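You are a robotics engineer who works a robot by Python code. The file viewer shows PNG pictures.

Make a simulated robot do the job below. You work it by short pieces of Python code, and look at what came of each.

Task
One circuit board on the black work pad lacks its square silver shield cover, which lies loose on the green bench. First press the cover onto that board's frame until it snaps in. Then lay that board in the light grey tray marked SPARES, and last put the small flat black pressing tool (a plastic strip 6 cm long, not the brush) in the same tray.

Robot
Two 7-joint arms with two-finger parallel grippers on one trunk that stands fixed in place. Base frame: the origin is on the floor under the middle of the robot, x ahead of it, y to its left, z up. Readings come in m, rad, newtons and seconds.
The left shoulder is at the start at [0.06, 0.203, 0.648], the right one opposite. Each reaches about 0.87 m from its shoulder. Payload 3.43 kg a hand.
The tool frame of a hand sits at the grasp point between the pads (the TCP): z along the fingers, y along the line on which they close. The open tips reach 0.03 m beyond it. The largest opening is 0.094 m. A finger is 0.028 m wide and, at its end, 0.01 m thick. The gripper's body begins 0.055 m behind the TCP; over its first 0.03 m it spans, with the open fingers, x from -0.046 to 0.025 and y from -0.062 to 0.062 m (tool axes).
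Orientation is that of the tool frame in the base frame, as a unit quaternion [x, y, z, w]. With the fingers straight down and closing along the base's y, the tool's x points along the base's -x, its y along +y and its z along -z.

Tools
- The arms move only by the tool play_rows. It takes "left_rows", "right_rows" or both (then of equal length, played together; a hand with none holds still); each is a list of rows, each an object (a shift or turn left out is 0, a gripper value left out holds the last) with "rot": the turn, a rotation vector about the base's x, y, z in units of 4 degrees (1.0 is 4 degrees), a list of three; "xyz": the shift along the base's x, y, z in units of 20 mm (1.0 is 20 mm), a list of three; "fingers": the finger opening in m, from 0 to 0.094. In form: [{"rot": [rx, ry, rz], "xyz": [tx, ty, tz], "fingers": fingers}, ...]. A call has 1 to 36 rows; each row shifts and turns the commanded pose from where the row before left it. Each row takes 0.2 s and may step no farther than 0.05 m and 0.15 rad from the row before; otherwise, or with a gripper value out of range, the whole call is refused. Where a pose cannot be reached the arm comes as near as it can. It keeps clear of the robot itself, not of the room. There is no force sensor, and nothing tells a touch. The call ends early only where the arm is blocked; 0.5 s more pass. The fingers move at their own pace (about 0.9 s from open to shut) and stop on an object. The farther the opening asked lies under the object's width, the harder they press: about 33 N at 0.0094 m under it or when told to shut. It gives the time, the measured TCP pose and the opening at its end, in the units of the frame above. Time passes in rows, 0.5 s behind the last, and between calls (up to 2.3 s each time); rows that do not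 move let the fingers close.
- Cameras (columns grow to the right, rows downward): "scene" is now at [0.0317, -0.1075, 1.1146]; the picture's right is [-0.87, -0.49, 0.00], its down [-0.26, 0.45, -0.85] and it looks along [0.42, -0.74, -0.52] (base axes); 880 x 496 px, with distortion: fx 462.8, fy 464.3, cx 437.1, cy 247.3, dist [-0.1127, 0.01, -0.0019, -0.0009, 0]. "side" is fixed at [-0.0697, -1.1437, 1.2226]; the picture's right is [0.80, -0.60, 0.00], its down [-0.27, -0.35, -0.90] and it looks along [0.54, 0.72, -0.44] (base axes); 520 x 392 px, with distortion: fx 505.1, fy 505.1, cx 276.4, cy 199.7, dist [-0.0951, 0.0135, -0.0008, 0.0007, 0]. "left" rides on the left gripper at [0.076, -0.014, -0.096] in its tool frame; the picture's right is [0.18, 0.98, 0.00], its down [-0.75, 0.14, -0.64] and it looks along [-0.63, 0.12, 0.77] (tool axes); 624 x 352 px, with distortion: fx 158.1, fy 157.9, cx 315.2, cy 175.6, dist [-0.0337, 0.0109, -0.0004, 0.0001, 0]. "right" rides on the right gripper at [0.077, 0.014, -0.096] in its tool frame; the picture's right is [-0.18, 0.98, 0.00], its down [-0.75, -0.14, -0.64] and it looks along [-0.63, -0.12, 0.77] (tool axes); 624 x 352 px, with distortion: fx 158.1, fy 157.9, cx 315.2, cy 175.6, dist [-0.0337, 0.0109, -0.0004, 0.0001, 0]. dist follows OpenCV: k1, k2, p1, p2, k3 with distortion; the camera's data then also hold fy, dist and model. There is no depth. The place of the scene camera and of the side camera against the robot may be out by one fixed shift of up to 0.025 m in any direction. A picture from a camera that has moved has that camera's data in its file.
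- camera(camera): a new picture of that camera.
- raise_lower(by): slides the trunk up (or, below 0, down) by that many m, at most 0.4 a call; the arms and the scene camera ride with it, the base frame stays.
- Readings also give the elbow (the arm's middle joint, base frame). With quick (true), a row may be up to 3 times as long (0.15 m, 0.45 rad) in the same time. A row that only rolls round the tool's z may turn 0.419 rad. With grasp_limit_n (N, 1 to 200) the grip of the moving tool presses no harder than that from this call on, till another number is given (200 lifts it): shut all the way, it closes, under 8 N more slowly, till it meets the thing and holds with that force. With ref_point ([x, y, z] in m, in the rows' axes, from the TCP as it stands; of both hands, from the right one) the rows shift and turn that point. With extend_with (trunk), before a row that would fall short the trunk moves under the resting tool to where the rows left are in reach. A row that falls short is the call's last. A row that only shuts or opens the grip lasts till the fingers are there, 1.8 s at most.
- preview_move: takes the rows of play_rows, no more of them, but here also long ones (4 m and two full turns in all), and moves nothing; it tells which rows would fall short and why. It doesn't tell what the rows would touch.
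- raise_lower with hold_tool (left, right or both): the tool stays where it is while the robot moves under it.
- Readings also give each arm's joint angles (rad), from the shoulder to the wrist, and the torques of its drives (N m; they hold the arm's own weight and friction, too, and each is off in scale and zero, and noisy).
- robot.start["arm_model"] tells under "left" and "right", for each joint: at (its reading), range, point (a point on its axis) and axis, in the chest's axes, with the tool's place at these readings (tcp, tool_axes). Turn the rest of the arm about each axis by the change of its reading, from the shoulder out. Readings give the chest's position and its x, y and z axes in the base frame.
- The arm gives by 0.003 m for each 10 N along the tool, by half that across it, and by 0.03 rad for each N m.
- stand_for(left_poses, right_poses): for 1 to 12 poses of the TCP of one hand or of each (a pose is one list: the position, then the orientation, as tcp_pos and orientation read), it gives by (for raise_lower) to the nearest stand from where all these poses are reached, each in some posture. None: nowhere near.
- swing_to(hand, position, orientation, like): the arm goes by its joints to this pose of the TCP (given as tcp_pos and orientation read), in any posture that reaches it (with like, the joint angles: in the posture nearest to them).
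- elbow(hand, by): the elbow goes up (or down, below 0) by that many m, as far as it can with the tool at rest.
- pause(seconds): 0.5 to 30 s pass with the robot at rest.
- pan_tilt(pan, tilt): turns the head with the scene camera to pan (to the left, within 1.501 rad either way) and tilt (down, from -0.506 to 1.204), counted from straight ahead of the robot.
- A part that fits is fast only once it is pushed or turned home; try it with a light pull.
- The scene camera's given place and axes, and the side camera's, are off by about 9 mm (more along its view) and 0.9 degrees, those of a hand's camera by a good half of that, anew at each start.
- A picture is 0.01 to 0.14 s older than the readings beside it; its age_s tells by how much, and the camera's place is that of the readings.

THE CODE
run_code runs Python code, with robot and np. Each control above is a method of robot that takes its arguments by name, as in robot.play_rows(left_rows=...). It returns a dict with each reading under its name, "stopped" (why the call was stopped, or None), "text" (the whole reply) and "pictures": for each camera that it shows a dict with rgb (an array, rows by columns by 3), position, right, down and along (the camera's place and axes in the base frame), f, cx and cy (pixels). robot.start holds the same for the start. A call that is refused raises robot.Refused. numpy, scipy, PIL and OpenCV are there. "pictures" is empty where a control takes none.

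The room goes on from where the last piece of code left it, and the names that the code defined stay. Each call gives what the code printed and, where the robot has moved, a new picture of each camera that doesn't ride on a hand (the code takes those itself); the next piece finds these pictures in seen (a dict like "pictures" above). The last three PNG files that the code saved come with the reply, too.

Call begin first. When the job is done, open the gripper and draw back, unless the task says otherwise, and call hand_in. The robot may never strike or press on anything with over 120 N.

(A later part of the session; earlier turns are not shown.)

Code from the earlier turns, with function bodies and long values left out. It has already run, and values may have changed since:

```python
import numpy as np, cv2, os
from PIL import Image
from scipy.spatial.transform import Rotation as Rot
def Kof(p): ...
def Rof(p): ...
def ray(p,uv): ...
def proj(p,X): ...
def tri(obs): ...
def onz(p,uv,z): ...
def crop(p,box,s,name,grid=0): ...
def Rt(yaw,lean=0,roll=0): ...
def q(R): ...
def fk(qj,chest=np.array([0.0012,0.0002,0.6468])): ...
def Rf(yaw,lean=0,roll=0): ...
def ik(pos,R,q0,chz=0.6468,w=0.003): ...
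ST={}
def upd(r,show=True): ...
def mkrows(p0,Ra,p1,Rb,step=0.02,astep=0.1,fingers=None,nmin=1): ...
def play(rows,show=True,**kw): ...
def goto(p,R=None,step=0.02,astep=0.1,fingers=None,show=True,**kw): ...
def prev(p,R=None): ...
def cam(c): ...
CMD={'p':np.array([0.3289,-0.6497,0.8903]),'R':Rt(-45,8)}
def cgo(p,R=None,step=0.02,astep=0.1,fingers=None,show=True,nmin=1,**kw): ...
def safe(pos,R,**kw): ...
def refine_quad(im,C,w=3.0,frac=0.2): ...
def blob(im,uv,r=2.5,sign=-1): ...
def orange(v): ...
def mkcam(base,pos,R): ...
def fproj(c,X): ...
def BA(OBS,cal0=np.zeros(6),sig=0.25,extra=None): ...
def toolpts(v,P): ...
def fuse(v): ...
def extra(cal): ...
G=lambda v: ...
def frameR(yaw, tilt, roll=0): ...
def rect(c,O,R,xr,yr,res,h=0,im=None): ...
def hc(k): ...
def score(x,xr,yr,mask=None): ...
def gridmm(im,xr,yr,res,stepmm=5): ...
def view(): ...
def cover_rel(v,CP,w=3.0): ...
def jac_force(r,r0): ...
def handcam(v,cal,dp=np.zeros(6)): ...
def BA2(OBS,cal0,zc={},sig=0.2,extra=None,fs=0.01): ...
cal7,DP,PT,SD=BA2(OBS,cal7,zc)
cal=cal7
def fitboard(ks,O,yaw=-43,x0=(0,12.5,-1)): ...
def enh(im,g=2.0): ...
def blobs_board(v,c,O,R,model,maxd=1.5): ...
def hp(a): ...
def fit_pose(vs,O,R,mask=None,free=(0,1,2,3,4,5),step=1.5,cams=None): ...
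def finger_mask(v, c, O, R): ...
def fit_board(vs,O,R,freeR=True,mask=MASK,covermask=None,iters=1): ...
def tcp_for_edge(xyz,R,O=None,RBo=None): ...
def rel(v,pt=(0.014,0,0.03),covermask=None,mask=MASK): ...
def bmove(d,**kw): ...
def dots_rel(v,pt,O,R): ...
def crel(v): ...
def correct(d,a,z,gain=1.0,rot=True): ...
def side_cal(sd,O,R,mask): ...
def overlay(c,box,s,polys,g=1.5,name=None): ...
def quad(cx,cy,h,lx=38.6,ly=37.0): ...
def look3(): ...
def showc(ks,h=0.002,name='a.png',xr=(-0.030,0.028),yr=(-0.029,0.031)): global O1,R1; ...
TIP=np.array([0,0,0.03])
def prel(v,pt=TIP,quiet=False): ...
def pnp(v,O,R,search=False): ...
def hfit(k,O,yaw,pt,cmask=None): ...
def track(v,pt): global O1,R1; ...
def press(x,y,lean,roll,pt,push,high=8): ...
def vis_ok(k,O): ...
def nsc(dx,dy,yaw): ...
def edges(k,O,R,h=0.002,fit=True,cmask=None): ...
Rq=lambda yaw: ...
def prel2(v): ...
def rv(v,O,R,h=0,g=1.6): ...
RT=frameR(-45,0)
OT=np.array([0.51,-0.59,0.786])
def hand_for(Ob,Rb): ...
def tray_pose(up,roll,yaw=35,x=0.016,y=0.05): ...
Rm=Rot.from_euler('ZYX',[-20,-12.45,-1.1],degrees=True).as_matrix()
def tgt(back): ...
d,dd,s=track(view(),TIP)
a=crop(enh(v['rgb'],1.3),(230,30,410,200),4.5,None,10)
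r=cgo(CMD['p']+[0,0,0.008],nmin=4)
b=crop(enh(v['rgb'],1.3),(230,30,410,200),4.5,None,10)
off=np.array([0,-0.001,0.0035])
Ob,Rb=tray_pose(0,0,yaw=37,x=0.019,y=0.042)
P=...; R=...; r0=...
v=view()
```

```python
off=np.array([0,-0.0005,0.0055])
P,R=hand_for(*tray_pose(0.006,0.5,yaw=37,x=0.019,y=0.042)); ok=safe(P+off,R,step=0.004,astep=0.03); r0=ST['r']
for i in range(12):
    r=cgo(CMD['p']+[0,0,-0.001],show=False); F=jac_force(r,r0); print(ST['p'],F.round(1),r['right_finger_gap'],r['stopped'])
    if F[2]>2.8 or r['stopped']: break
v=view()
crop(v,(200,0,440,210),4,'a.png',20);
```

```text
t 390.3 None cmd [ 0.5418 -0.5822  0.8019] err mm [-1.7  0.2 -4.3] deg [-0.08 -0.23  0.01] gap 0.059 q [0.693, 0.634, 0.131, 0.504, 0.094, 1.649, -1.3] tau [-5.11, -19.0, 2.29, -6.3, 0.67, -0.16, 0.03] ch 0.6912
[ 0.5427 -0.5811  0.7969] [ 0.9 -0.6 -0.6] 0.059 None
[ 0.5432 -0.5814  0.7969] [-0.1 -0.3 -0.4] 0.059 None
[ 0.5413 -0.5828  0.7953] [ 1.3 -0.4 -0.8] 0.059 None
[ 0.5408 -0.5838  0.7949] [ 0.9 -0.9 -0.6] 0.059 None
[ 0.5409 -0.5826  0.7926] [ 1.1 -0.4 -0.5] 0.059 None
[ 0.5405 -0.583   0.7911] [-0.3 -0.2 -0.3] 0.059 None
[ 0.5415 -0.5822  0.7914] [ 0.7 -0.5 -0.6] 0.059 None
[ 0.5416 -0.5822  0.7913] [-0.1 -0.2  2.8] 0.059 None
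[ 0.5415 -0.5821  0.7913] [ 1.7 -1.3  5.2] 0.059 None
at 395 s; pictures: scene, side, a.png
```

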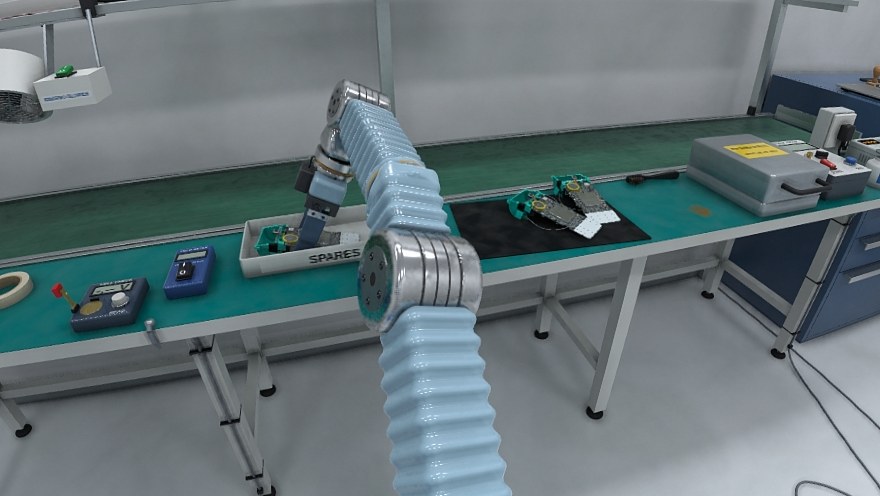

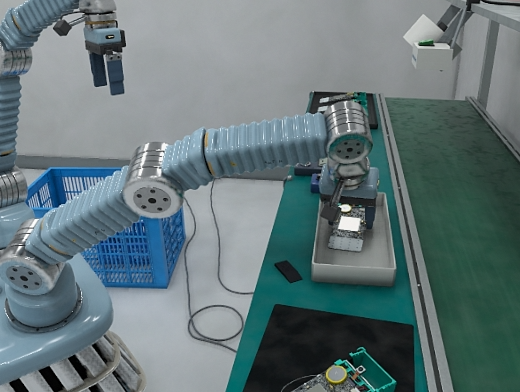

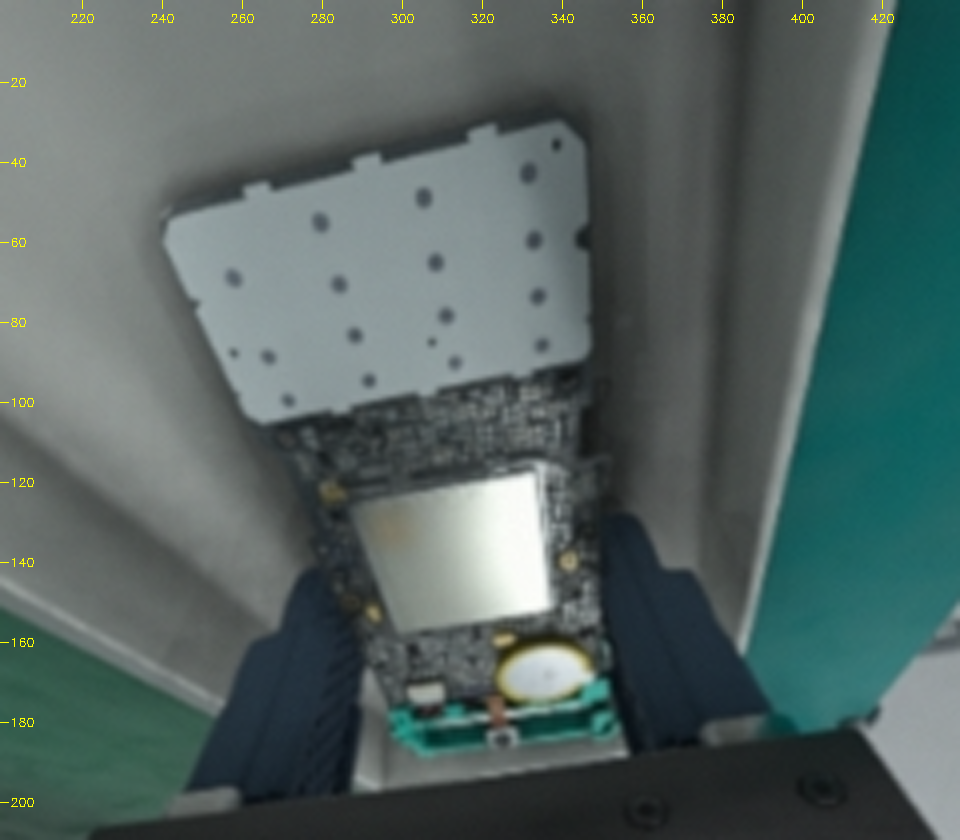

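```python
import inspect
v0=view(); crop(v0,(100,0,540,352),2,'a.png')
print(CMD['p'], ST['r']['right_finger_gap'], ST['r']['right_joint angles'])
p0,R0_=hand_for(*tray_pose(0,0.5,yaw=37,x=0.019,y=0.042)); print(p0, CMD['p']-p0)
cgo(CMD['p']+[0,0,0.001])
play([{'fingers':0.065},{},{'fingers':0.071},{},{}])
v1=view(); crop(v1,(100,0,540,352),2,'b.png')
```

```text
[ 0.5418 -0.5822  0.7929] 0.059 [0.698, 0.62, 0.131, 0.557, 0.096, 1.614, -1.307]
[ 0.5418 -0.5817  0.7904] [ 0.     -0.0005  0.0025]
t 395.6 None cmd [ 0.5418 -0.5822  0.7939] err mm [-0.3  0.1 -2.7] deg [0.03 0.15 0.09] gap 0.059 q [0.698, 0.625, 0.131, 0.545, 0.096, 1.623, -1.306] tau [-4.25, -16.46, 1.3, -4.65, 0.12, -0.58, -0.04] ch 0.6912
t 397.1 stop None p [ 0.5419 -0.5825  0.7891] z [ 0.377   0.2629 -0.8881] y [-0.6028  0.7976 -0.0198] gap 0.0715 
   q [0.7, 0.618, 0.129, 0.564, 0.094, 1.606, -1.309] tau [-5.03, -18.61, 2.33, -5.9, 0.57, -0.18, 0.04] chz 0.6912
at 397 s; pictures: scene, side, a.png, b.png
```

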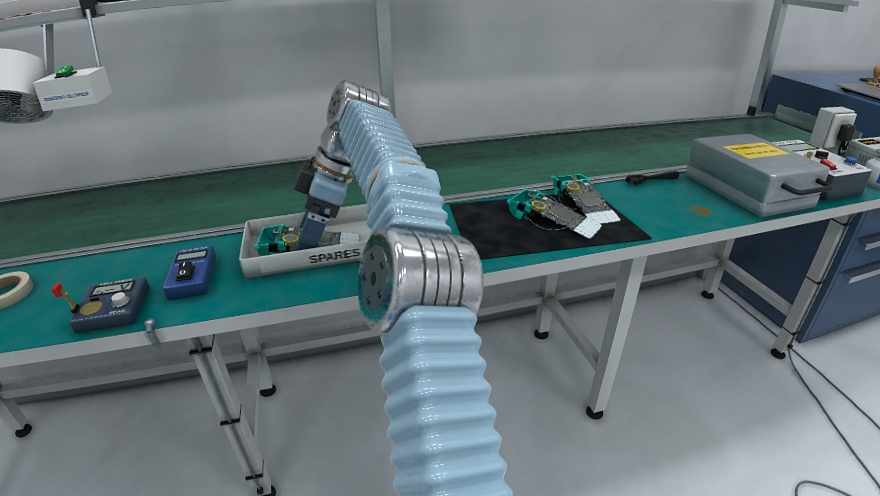

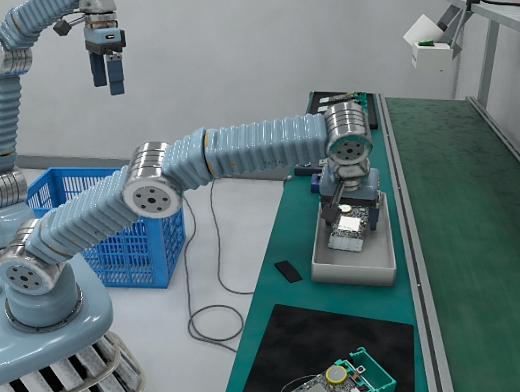

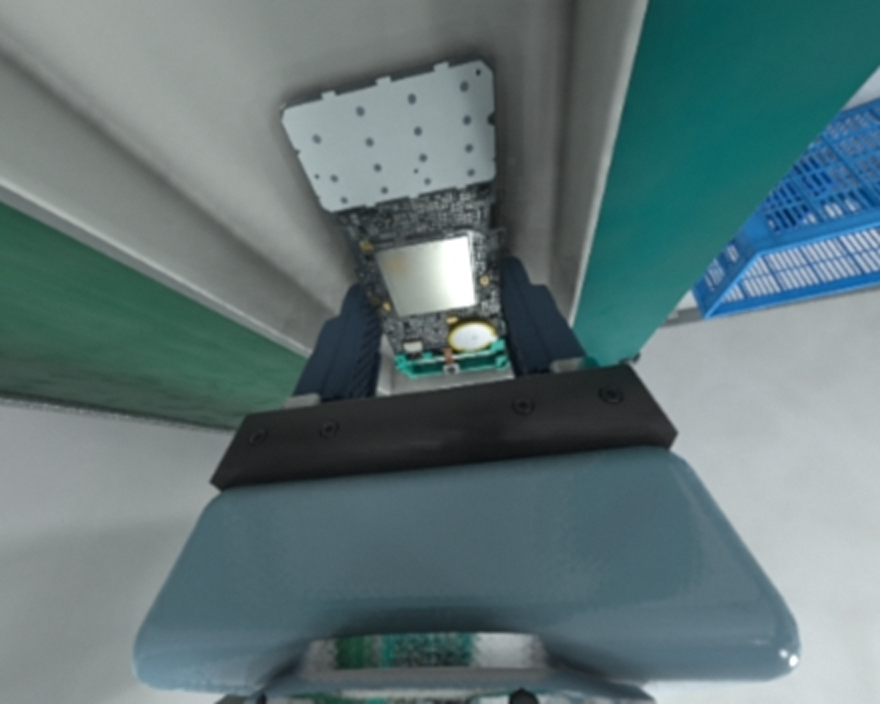

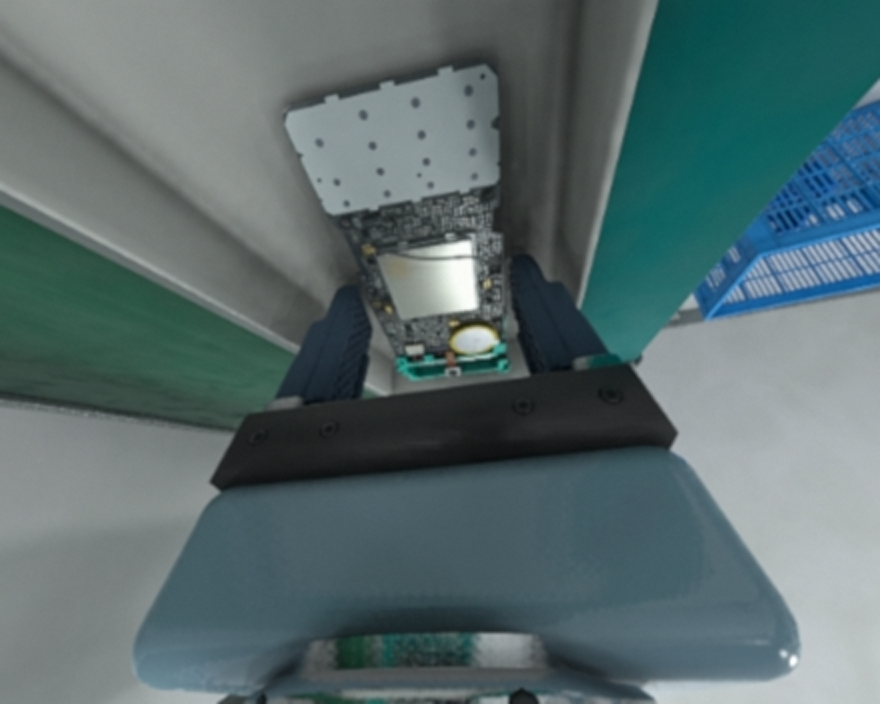

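```python
off=np.array([0,-0.0005,0.005])
crop(v1,(240,90,400,210),6,'a.png')
for up,roll in [(0.006,1.8),(0.012,3)]:
    p,R=hand_for(*tray_pose(up,roll,yaw=37,x=0.019,y=0.042))
    if not safe(p+off,R,step=0.005): break
v2=view(); crop(v2,(200,20,440,210),4,'b.png')
```

```text
t 397.9 None cmd [ 0.5414 -0.5818  0.8013] err mm [ 0.3 -0.7 -3.8] deg [-0.04  0.01  0.  ] gap 0.0715 q [0.698, 0.599, 0.133, 0.578, 0.094, 1.593, -1.312] tau [-4.69, -19.25, 2.23, -5.8, 0.54, -0.3, 0.02] ch 0.6912
t 398.6 None cmd [ 0.541  -0.5814  0.8073] err mm [ 0.2  1.9 -4.2] deg [ 0.14 -0.13  0.03] gap 0.0715 q [0.698, 0.567, 0.134, 0.623, 0.096, 1.56, -1.318] tau [-5.21, -18.44, 2.48, -6.03, 0.55, -0.16, 0.08] ch 0.6912
at 399 s; pictures: scene, side, a.png, b.png
```

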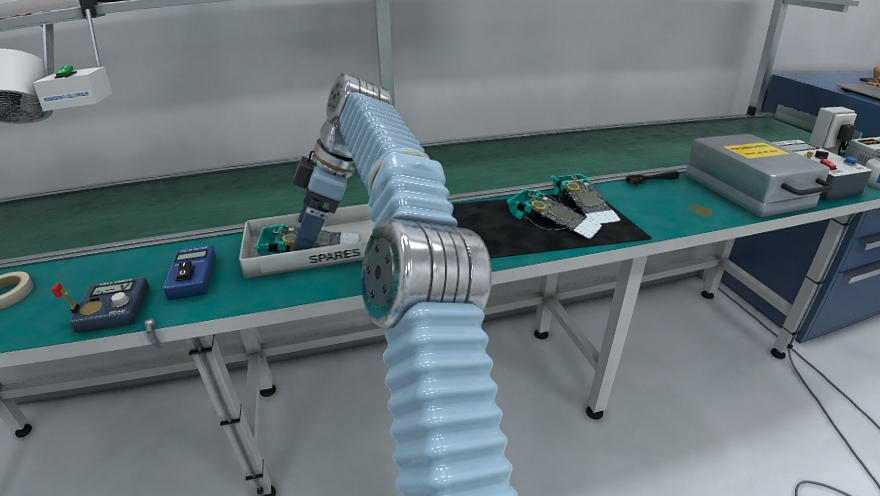

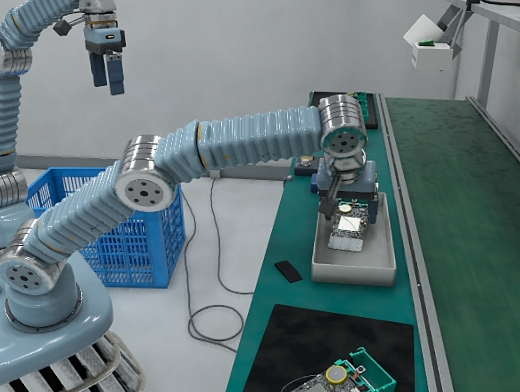

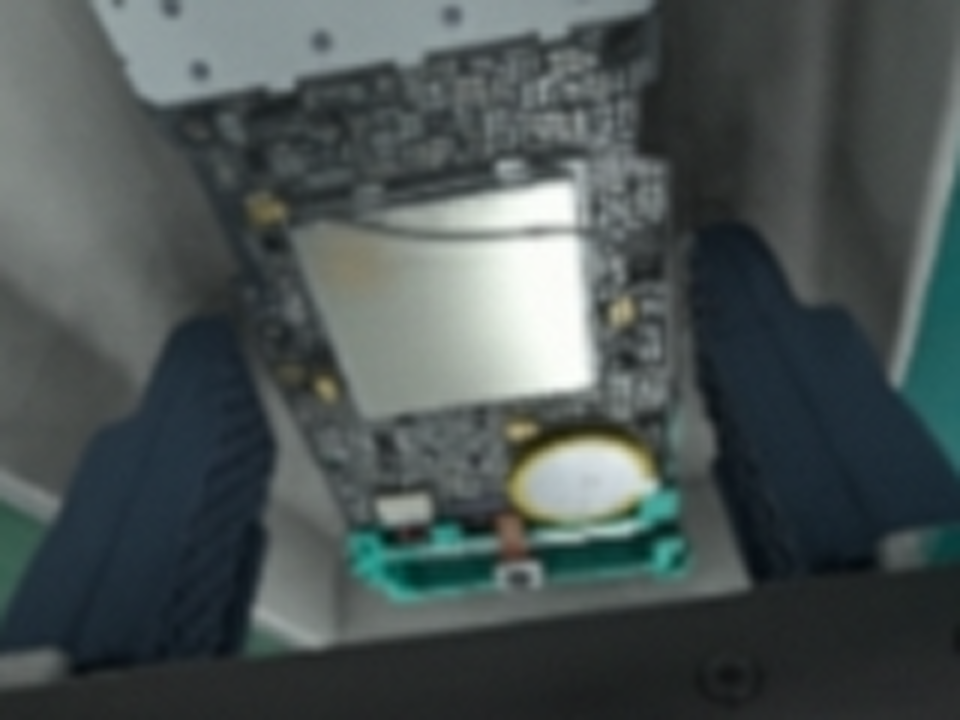

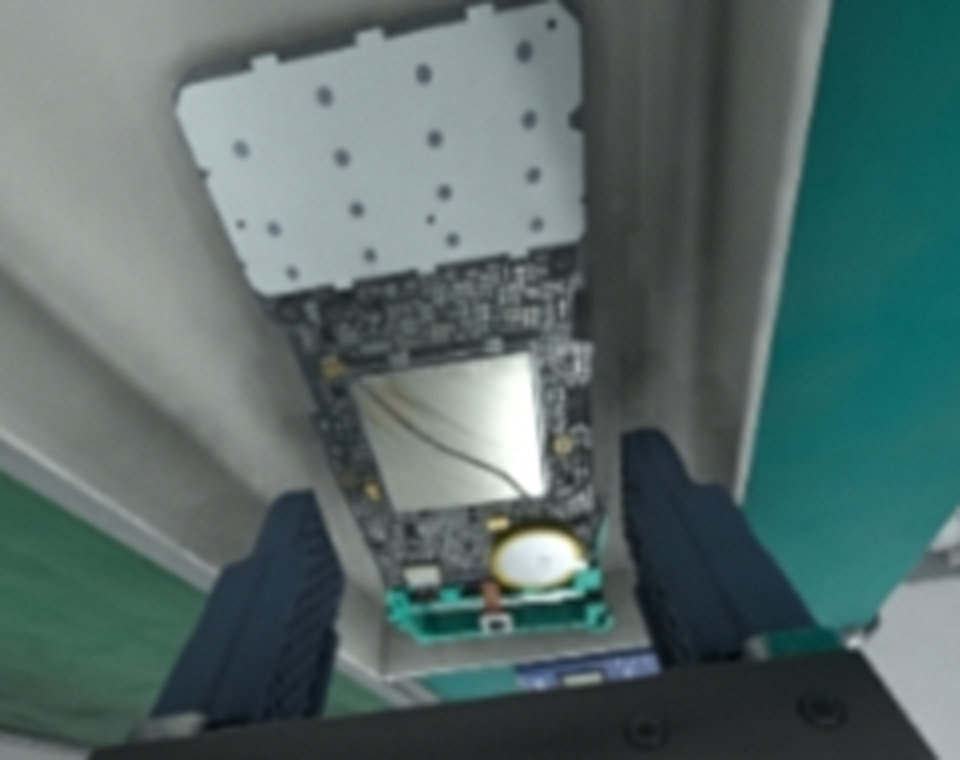

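```python
for up,roll in [(0.025,5.5),(0.045,8),(0.06,10)]:
    p,R=hand_for(*tray_pose(up,roll,yaw=37,x=0.019,y=0.042))
    if not safe(p+off,R,step=0.008): break
v3=view(); crop(v3,(200,20,440,230),4,'b.png')
```

```text
t 399.4 None cmd [ 0.5401 -0.5806  0.8201] err mm [-2.2  0.2 -3.1] deg [ 0.04 -0.24  0.07] gap 0.0715 q [0.696, 0.525, 0.136, 0.663, 0.093, 1.52, -1.332] tau [-4.8, -17.96, 2.39, -5.82, 0.5, -0.39, -0.01] ch 0.6912
t 400.5 None cmd [ 0.5393 -0.5798  0.8399] err mm [-1.   1.4 -3. ] deg [ 0.08 -0.1   0.21] gap 0.0715 q [0.681, 0.511, 0.136, 0.63, 0.082, 1.527, -1.333] tau [-4.25, -17.34, 2.43, -5.91, 0.65, -0.28, 0.01] ch 0.6912
t 401.4 None cmd [ 0.5387 -0.5791  0.8546] err mm [ 0.2  0.9 -3.3] deg [-0.21 -0.17  0.1 ] gap 0.0715 q [0.67, 0.489, 0.136, 0.634, 0.073, 1.513, -1.337] tau [-4.56, -17.59, 2.41, -5.71, 0.55, -0.46, 0.02] ch 0.6912
at 401 s; pictures: scene, side, b.png
```

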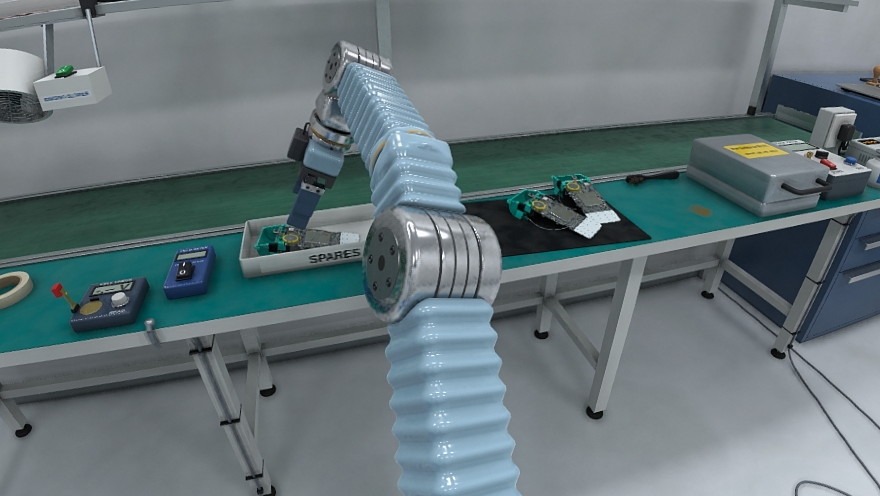

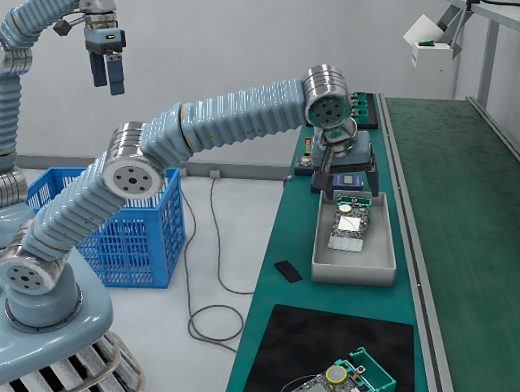

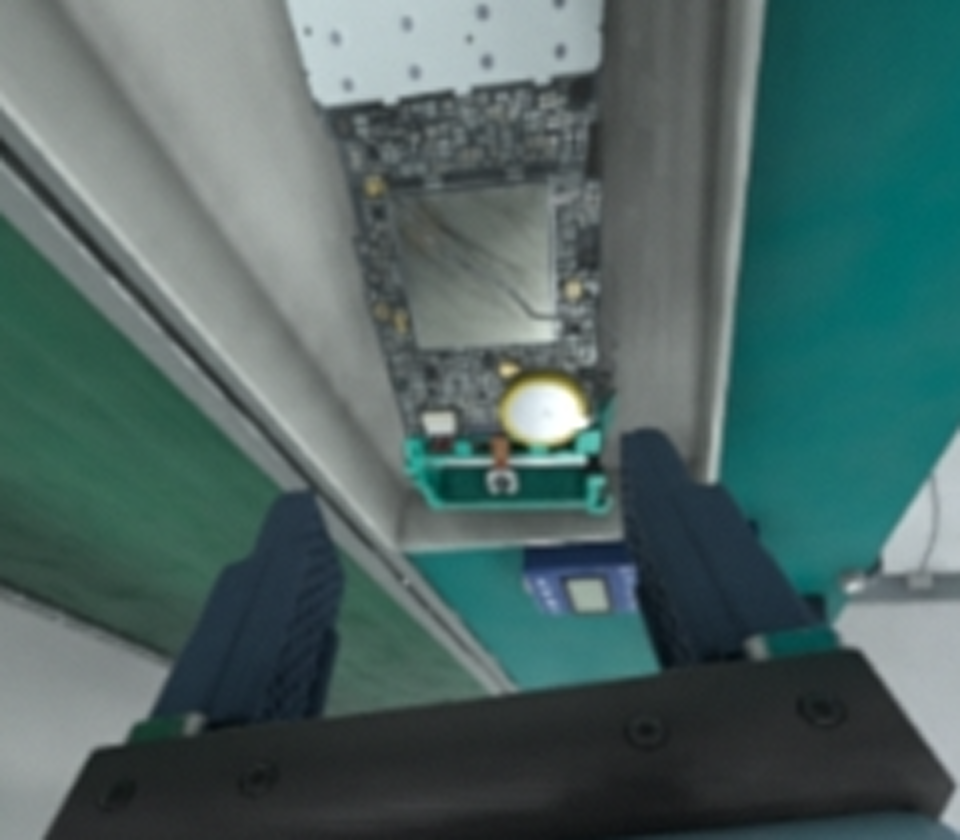

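```python
am=robot.start['arm_model']['right']
print([ (j['range']) for j in am['joints']] if 'joints' in am else am)
q0=np.array(ST['r']['right_joint angles'])
for yaw in (78,-102):
    for pos in ([0.369,-0.618,0.86],[0.369,-0.618,0.78]):
        print(yaw,pos,ik(np.array(pos),Rt(yaw),q0))
for yaw in (45,78,-45,-102,-135):
    pos=OT+RT@[-0.005,-0.095,0]; pos[2]=0.783
    print(yaw,pos,ik(pos,Rt(yaw),q0))
```

```text
{'at': [0.42516, -0.20857, 0.43529, 1.30481, -0.2885, 2.01027, -0.12392], 'range': [[-2.25147, 2.25147], [-1.46608, 2.05949], [-2.56563, 2.56563], [0.03491, 2.56563], [-2.86234, 2.86234], [-2.00713, 2.00713], [-3.00197, 3.00197]], 'point': [[0.0594, -0.1468, -0.1508], [0.0592, -0.2021, 0.0014], [0.0396, -0.2283, 0.099], [0.0299, -0.2911, 0.3335], [0.1048, -0.311, 0.4084], [0.2981, -0.3352, 0.5004], [0.2982, -0.3351, 0.4304]], 'axis': [[0.0012, 0.3419, -0.9398], [0.4121, 0.8561, 0.312], [-0.1898, -0.2542, 0.9483], [-0.0021, 0.966, 0.2586], [0.8974, -0.1123, 0.4267], [0.1236, 0.9923, 0.0013], [0.0015, 0.0011, -1.0]], 'slides': [False, False, False, False, False, False, False], 'tcp': [0.2984, -0.3349, 0.2954], 'tool_axes': [[-1.0, 0.0, -0.0015], [0.0, 1.0, 0.0011], [0.0015, 0.0011, -1.0]]}
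78 [0.369, -0.618, 0.86] (array([ 0.5517,  0.4253, -0.3434,  0.4591, -0.0996,  1.9971, -2.2639]), np.float64(0.002977076465867864), np.float64(0.016474196726406157))
78 [0.369, -0.618, 0.78] (array([ 0.7204,  0.2696, -0.0126,  0.9707, -0.2555,  1.6608, -2.1474]), np.float64(2.7551507450870686e-05), np.float64(0.00013325262386128128))
-102 [0.369, -0.618, 0.86] (array([ 0.5514,  0.4251, -0.3442,  0.4594, -0.0991,  1.9971,  0.8774]), np.float64(0.0029521662643291293), np.float64(0.016344659447745293))
-102 [0.369, -0.618, 0.78] (array([ 0.718 ,  0.2693, -0.0164,  0.9712, -0.2543,  1.6605,  0.9934]), np.float64(2.7981698960873384e-05), np.float64(0.00013640304810541584))
45 [ 0.4393 -0.6536  0.783 ] (array([ 0.6638,  0.6884, -0.1083,  0.2252, -0.2063,  1.9438, -1.6311]), np.float64(0.009113793124852072), np.float64(0.04134459617027065))
78 [ 0.4393 -0.6536  0.783 ] (array([ 0.6638,  0.6884, -0.1078,  0.2252, -0.2066,  1.9438, -2.207 ]), np.float64(0.009107895509396403), np.float64(0.04131844199752121))
-45 [ 0.4393 -0.6536  0.783 ] (array([ 0.6636,  0.6883, -0.11  ,  0.2252, -0.2047,  1.9439, -0.0606]), np.float64(0.009092244865346513), np.float64(0.04124838929261313))
-102 [ 0.4393 -0.6536  0.783 ] (array([ 0.6635,  0.6883, -0.1103,  0.2252, -0.2045,  1.944 ,  0.9342]), np.float64(0.009069605037444743), np.float64(0.04114890846478405))
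-135 [ 0.4393 -0.6536  0.783 ] (array([ 0.6634,  0.6883, -0.1106,  0.2252, -0.2043,  1.944 ,  1.5102]), np.float64(0.009063672276892979), np.float64(0.041122904542791404))
at 401 s; pictures: none, as the robot has not moved
```

```python
for yaw in (78,):
    for pos in ([0.369,-0.618,0.87],[0.369,-0.618,0.84],[0.369,-0.618,0.78]):
        print(yaw,pos,ik(np.array(pos),Rt(yaw),q0,chz=0.6908,w=0.0003))
for x in (-0.015,-0.005,0.005):
  for z in (0.783,0.82):
    pos=OT+RT@[x,-0.095,0]; pos[2]=z
    print(x,pos,ik(pos,Rt(45),q0,chz=0.6908,w=0.0003))
# intermediate: pull back toward the robot above the tray's front rim, keeping the height
def Rlean(yaw,lean,az=-45):
    # upright hand of given yaw, whose fingers are then tipped outward (toward azimuth az) by lean
    ax=np.array([np.sin(np.radians(az)),-np.cos(np.radians(az)),0])
    return Rot.from_rotvec(np.radians(lean)*ax).as_matrix()@Rt(yaw)
print(Rlean(45,10)[:,2])
ok=safe(np.array([0.45,-0.59,0.875]),Rlean(55,20),step=0.02,astep=0.08)
if ok: ok=safe(np.array([0.369,-0.618,0.86]),Rlean(78,3),step=0.02,astep=0.08)
play([{'fingers':0.06},{},{}])
v4=view(); crop(v4,(100,0,540,352),2,'b.png')
```

```text
78 [0.369, -0.618, 0.87] (array([ 0.6819,  0.3367, -0.0332,  0.7117, -0.2622,  1.8519, -2.1771]), np.float64(8.486289485047501e-08), np.float64(1.0642740056571938e-06))
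78 [0.369, -0.618, 0.84] (array([ 0.7087,  0.2857, -0.0159,  0.8943, -0.2585,  1.7212, -2.1547]), np.float64(2.1347700609849534e-07), np.float64(1.0573334233866301e-06))
78 [0.369, -0.618, 0.78] (array([ 0.7456,  0.2477, -0.0133,  1.141 , -0.2489,  1.5107, -2.1347]), np.float64(3.8518219969266775e-07), np.float64(2.0207507514120595e-06))
-0.015 [ 0.4322 -0.6466  0.783 ] (array([ 0.6796,  0.5522, -0.0654,  0.6211, -0.2267,  1.7287, -1.5796]), np.float64(2.055201881756389e-07), np.float64(1.5100682641314257e-06))
-0.015 [ 0.4322 -0.6466  0.82  ] (array([ 0.667 ,  0.6958, -0.118 ,  0.2212, -0.1951,  1.97  , -1.6342]), np.float64(0.002450984528236502), np.float64(0.010950238416839474))
-0.005 [ 0.4393 -0.6536  0.783 ] (array([ 0.6826,  0.6414, -0.0832,  0.45  , -0.2115,  1.8074, -1.6038]), np.float64(9.584636081896487e-07), np.float64(5.018450255715642e-06))
-0.005 [ 0.4393 -0.6536  0.82  ] (array([ 0.6629,  0.7006, -0.1474,  0.221 , -0.17  ,  1.9436, -1.6363]), np.float64(0.007195165992170711), np.float64(0.03260092470164134))
0.005 [ 0.4464 -0.6607  0.783 ] (array([ 0.6909,  0.7566, -0.1119,  0.2212, -0.1852,  1.9062, -1.6333]), np.float64(0.0024739586620735735), np.float64(0.011424709134474475))
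0.005 [ 0.4464 -0.6607  0.82  ] (array([ 0.6591,  0.7055, -0.175 ,  0.221 , -0.1462,  1.917 , -1.6381]), np.float64(0.011865061150439619), np.float64(0.05448424935956723))
[ 0.1228 -0.1228 -0.9848]
t 403.6 None cmd [ 0.45  -0.59   0.875] err mm [ 0.5  0.1 -3.5] deg [-0.07  0.02  0.15] gap 0.0715 q [0.532, 0.188, 0.038, 1.052, -0.391, 1.379, -1.532] tau [-3.7, -13.1, 2.49, -6.46, -0.07, -0.36, 0.05] ch 0.6912
t 405.3 None cmd [ 0.369 -0.618  0.86 ] err mm [-1.8 -1.5 -4.9] deg [ 0.42 -0.14 -0.01] gap 0.0715 q [0.717, 0.25, 0.01, 0.892, -0.265, 1.71, -2.154] tau [-3.66, -14.65, 1.74, -6.18, -0.04, -0.04, 0.06] ch 0.6912
t 406.5 stop None p [ 0.3677 -0.6194  0.8552] z [ 0.039  -0.0353 -0.9986] y [-0.9778  0.2047 -0.0454] gap 0.0605 
   q [0.716, 0.246, 0.01, 0.899, -0.269, 1.703, -2.152] tau [-3.43, -14.66, 2.0, -5.95, 0.03, -0.13, 0.05] chz 0.6912
at 407 s; pictures: scene, side, b.png
```

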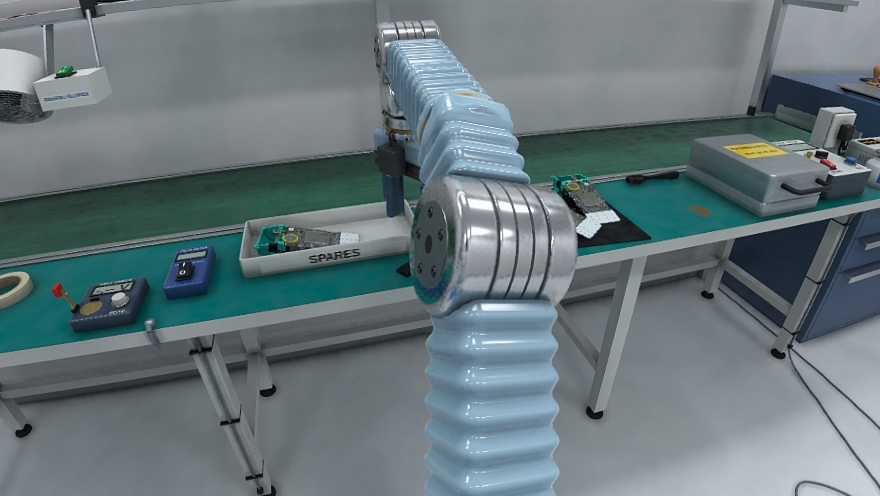

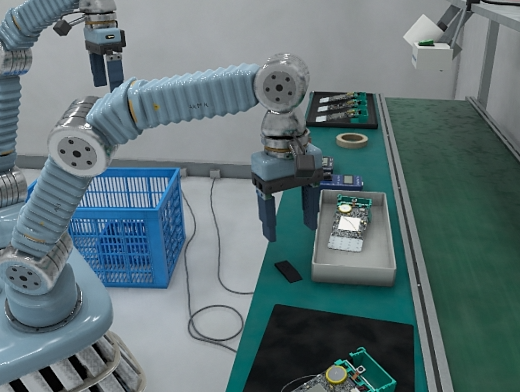

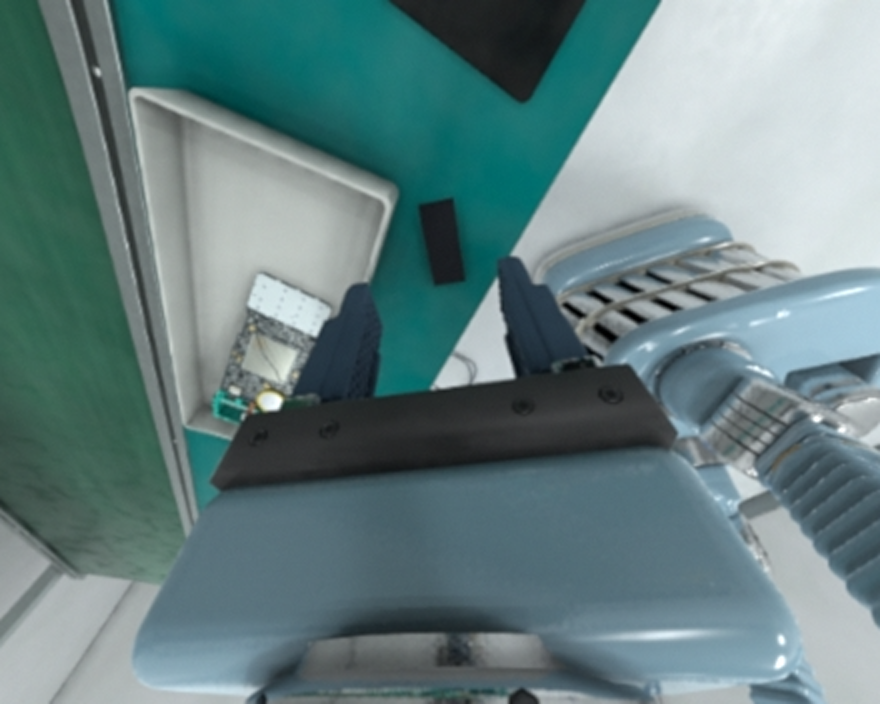

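```python
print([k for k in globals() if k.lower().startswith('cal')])
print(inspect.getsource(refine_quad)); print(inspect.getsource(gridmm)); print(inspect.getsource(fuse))
safe(np.array([0.369,-0.618,0.832]),Rt(78),step=0.01)
play([{'fingers':0.05},{},{}])
v5=view(); crop(v5,(250,60,390,170),7,'b.png',grid=10)
```

```text
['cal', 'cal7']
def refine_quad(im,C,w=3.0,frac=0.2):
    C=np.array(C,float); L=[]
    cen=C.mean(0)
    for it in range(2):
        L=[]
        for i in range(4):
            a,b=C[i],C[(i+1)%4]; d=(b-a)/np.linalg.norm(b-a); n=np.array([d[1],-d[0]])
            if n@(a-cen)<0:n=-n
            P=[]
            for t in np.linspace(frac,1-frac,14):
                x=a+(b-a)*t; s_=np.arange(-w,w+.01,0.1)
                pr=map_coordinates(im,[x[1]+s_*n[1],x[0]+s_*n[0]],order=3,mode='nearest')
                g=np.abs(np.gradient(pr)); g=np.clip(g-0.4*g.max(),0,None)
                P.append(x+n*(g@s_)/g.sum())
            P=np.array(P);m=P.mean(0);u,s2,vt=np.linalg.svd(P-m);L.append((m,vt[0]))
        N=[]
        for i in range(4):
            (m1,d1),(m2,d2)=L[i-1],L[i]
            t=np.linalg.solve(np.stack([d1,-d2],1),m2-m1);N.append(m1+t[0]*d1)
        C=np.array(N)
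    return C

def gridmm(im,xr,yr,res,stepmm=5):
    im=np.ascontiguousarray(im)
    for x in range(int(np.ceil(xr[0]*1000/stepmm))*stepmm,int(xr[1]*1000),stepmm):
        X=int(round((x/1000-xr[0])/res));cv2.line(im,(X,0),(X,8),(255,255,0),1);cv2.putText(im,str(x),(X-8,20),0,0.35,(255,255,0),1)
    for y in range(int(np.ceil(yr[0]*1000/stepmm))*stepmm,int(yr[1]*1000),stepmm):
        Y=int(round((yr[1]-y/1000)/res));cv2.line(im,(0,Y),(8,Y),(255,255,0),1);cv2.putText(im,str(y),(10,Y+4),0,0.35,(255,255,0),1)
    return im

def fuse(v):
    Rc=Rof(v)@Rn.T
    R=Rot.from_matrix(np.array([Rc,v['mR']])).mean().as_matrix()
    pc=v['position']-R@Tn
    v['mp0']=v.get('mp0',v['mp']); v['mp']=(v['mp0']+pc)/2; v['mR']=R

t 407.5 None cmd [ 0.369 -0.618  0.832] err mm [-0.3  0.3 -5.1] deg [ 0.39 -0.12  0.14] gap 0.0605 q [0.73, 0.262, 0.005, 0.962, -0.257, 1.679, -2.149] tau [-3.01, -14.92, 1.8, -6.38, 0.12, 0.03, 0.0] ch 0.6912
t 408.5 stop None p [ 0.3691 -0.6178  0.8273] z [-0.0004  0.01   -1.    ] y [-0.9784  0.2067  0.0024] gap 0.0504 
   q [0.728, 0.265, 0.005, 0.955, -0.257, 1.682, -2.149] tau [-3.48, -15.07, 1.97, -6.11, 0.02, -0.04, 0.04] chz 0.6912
at 409 s; pictures: scene, side, b.png
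```

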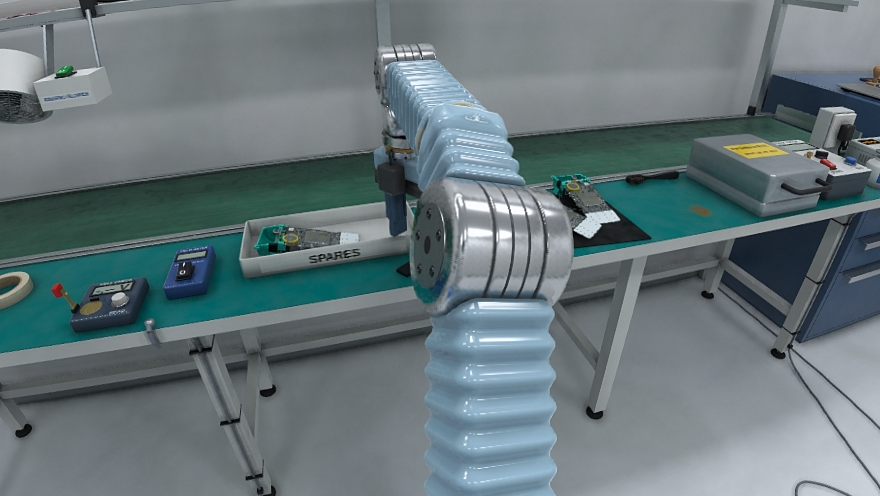

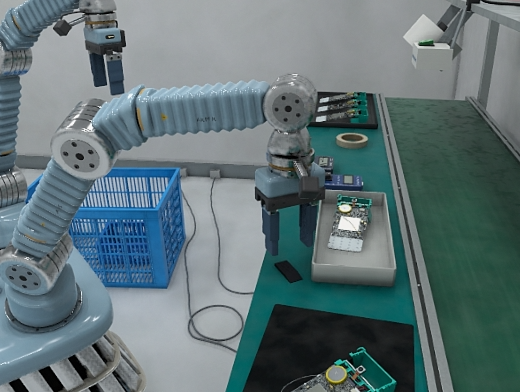

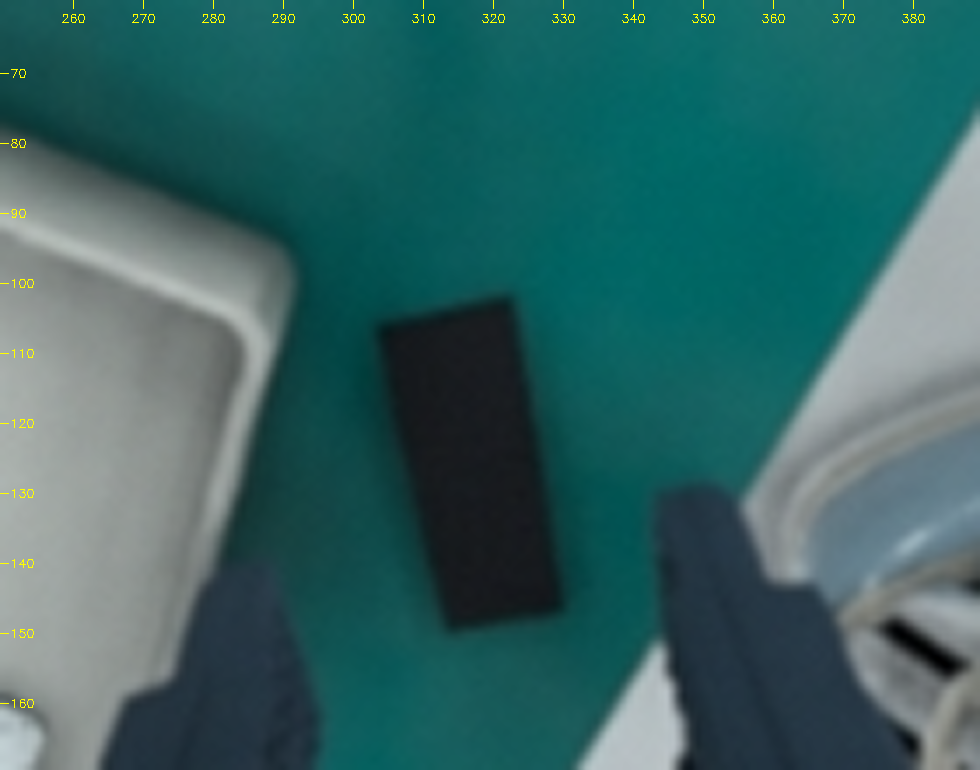

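```python
print(cal,cal7)
for v,C in ((v5,[(303.3,106),(322.6,101.5),(330,146.6),(313,149.8)]),(v4,[(309.3,102),(326.3,99),(332.3,140),(317.3,142)])):
    g=v['rgb'][:,:,1].astype(float)
    Cq=refine_quad(g,C,w=2.5)
    for cl in (cal,cal7):
        c=handcam(v,cl)
        P=np.array([onz(c,uv,0.7535) for uv in Cq])
        cen=P.mean(0); ax=(P[3]+P[2]-P[0]-P[1])/2; w=(P[1]+P[2]-P[0]-P[3])/2
        print(cen.round(4),'len',np.linalg.norm(ax).round(4),'w',np.linalg.norm(w).round(4),'yaw',np.degrees(np.arctan2(ax[1],ax[0])).round(1),np.degrees(np.arctan2(w[1],w[0])).round(1))
c=handcam(v5,cal)
O=np.array([0.369,-0.618,0.7535]);Rr=frameR(78,0)
xr=(-0.08,0.08);yr=(-0.08,0.08)
a=gridmm(rect(c,O,Rr,xr,yr,0.0003),xr,yr,0.0003,10)
b=gridmm(rect(c,O,Rr,xr,yr,0.0003,h=0.0335),xr,yr,0.0003,10)
Image.fromarray(np.hstack([a,b])).save('a.png')
```

```text
[ 0.002  -0.0018 -0.012  -0.0005 -0.0012  0.0057  0.0073] [ 0.002  -0.0018 -0.012  -0.0005 -0.0012  0.0057  0.0073]
[ 0.3681 -0.6184  0.7535] len 0.0571 w 0.0228 yaw 78.8 168.9
[ 0.3681 -0.6184  0.7535] len 0.0571 w 0.0228 yaw 78.8 168.9
[ 0.3678 -0.6187  0.7535] len 0.0569 w 0.0227 yaw 78.3 169.0
[ 0.3678 -0.6187  0.7535] len 0.0569 w 0.0227 yaw 78.3 169.0
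at 409 s; pictures: a.png
```

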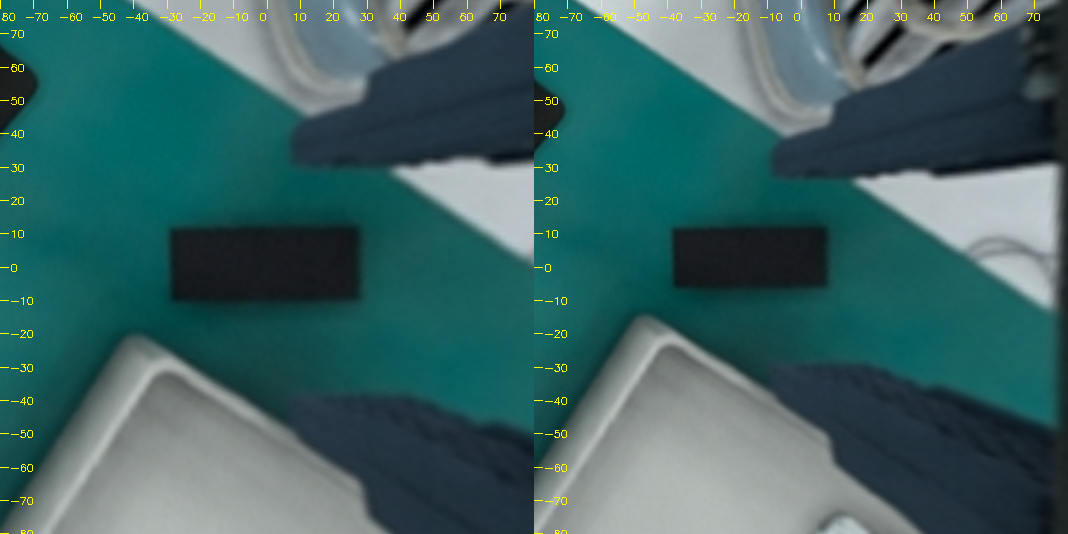

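```python
play([{'fingers':0.033},{},{}])
G=np.array([0.3681,-0.6184,0])+0.005*np.array([np.cos(np.radians(78.8)),np.sin(np.radians(78.8)),0])
RG=Rt(78.8)
safe(G+[0,0,0.815],RG,step=0.008)
safe(G+[0,0,0.796],RG,step=0.005)
rfree=ST['r']
v6=view(); crop(v6,(230,60,410,200),5,'b.png',grid=10)
crop(cam('side'),(230,190,350,300),7,'a.png')
```

```text
t 409.9 stop None p [ 0.3689 -0.6179  0.8273] z [ 0.0021  0.0069 -1.    ] y [-0.9784  0.2067 -0.0007] gap 0.0332 
   q [0.728, 0.262, 0.003, 0.958, -0.258, 1.679, -2.147] tau [-3.48, -14.97, 2.02, -6.15, 0.02, -0.02, 0.06] chz 0.6912
t 410.9 None cmd [ 0.3691 -0.6135  0.815 ] err mm [-1.8 -1.  -4. ] deg [ 0.34  0.13 -0.25] gap 0.0332 q [0.731, 0.241, 0.003, 1.051, -0.257, 1.614, -2.143] tau [-3.29, -15.0, 2.17, -6.38, 0.08, -0.03, 0.05] ch 0.6912
t 412.0 None cmd [ 0.3691 -0.6135  0.796 ] err mm [-0.5 -0.4 -3.7] deg [ 0.4  -0.12 -0.08] gap 0.0332 q [0.742, 0.232, -0.002, 1.119, -0.251, 1.553, -2.142] tau [-3.01, -14.69, 2.04, -6.24, 0.07, -0.12, 0.0] ch 0.6912
at 412 s; pictures: scene, side, b.png, a.png
```

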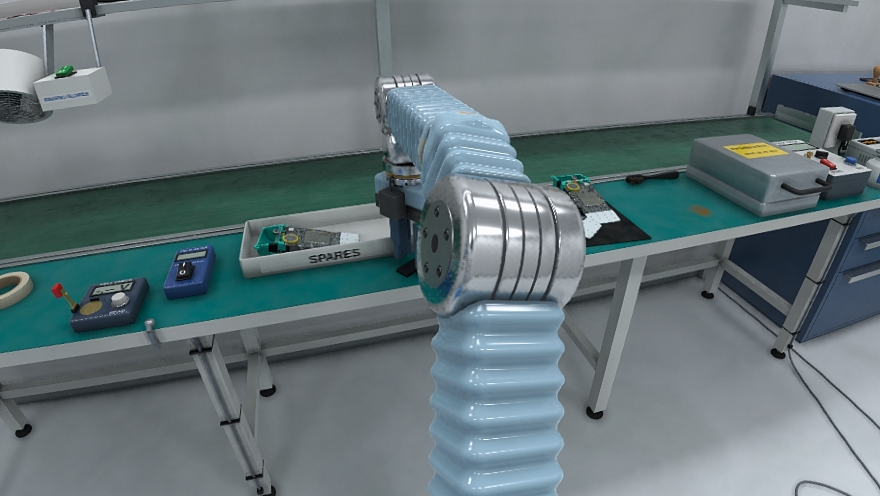

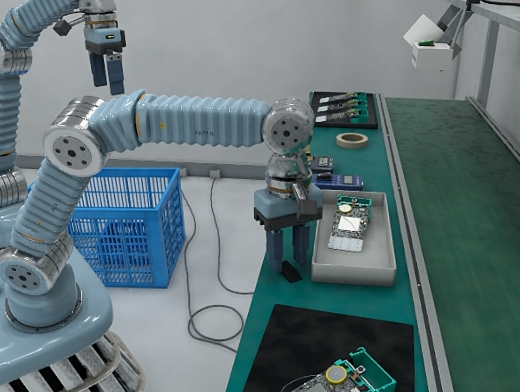

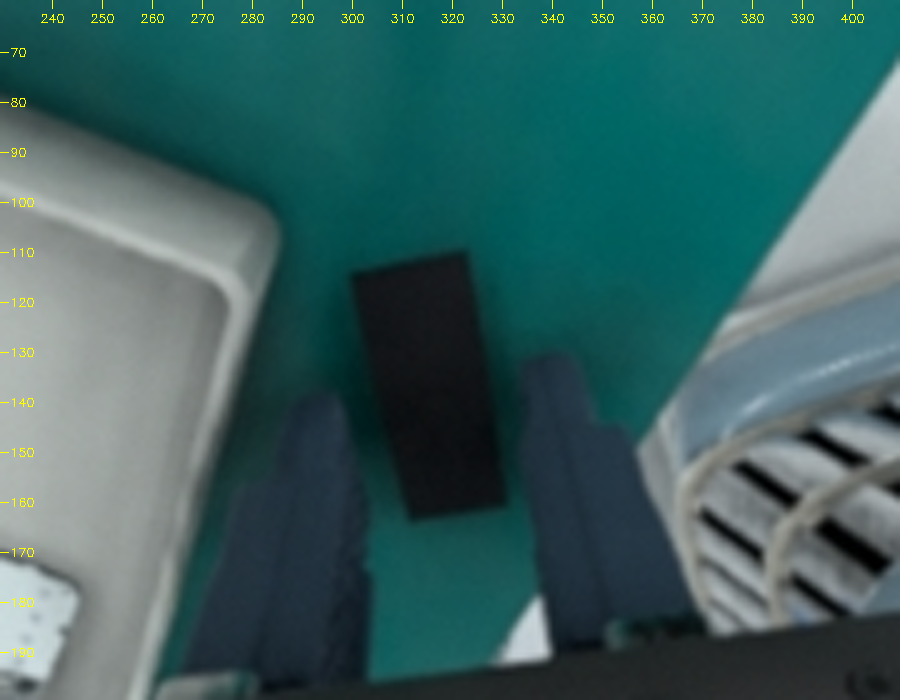

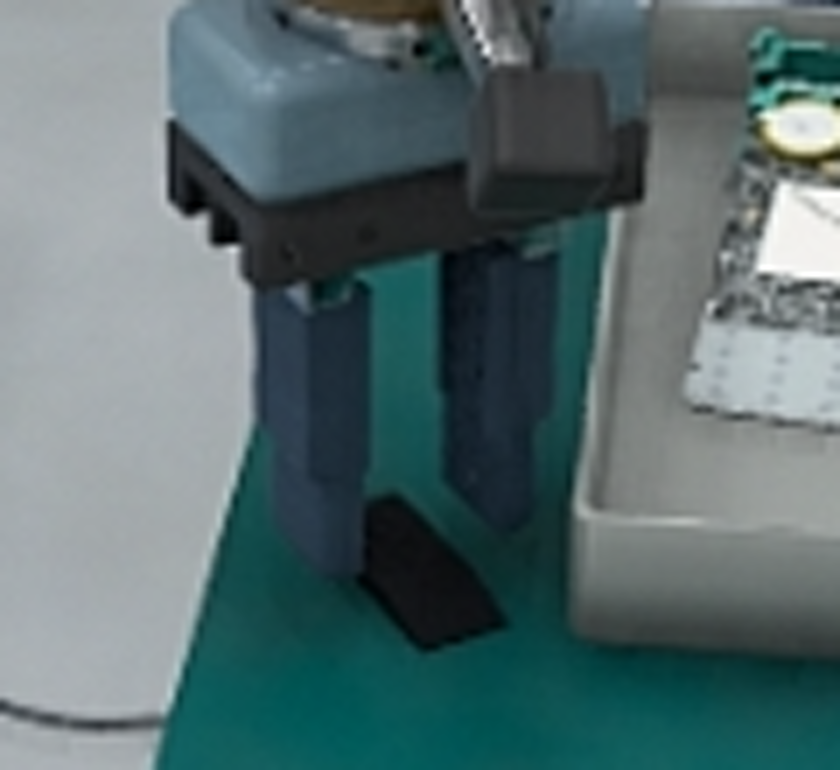

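```python
cgo(G+[0,0,0.788],RG,step=0.004,show=False); r0=ST['r']; print(ST['p'],jac_force(r0,rfree).round(1))
for z in np.arange(0.786,0.7805,-0.001):
    r=cgo(G+[0,0,z],RG,show=False)
    F=jac_force(r,r0); print(round(z,4),ST['p'],F.round(1),ST['R'][:,2].round(3))
    if F[2]>2.5 or ST['p'][2]<0.7800: break
v7=view(); crop(v7,(230,60,410,200),5,'b.png',grid=10)
crop(cam('side'),(230,190,350,300),7,'a.png')
```

```text
[ 0.3684 -0.6136  0.7834] [ 0.7 -0.8 -0.7]
0.786 [ 0.369  -0.6133  0.7812] [-0.7  0.4  0.4] [ 0.001  0.006 -1.   ]
0.785 [ 0.3696 -0.6142  0.782 ] [-1.   0.2  1. ] [ 0.001  0.006 -1.   ]
0.784 [ 0.3696 -0.6141  0.782 ] [-0.7  0.3  0.3] [ 0.001  0.006 -1.   ]
0.783 [ 0.3694 -0.6133  0.78  ] [0.3 0.2 0.5] [ 0.001  0.006 -1.   ]
0.782 [ 0.3694 -0.6133  0.78  ] [-1.5  0.3  2.6] [ 0.003  0.005 -1.   ]
at 416 s; pictures: scene, side, b.png, a.png
```

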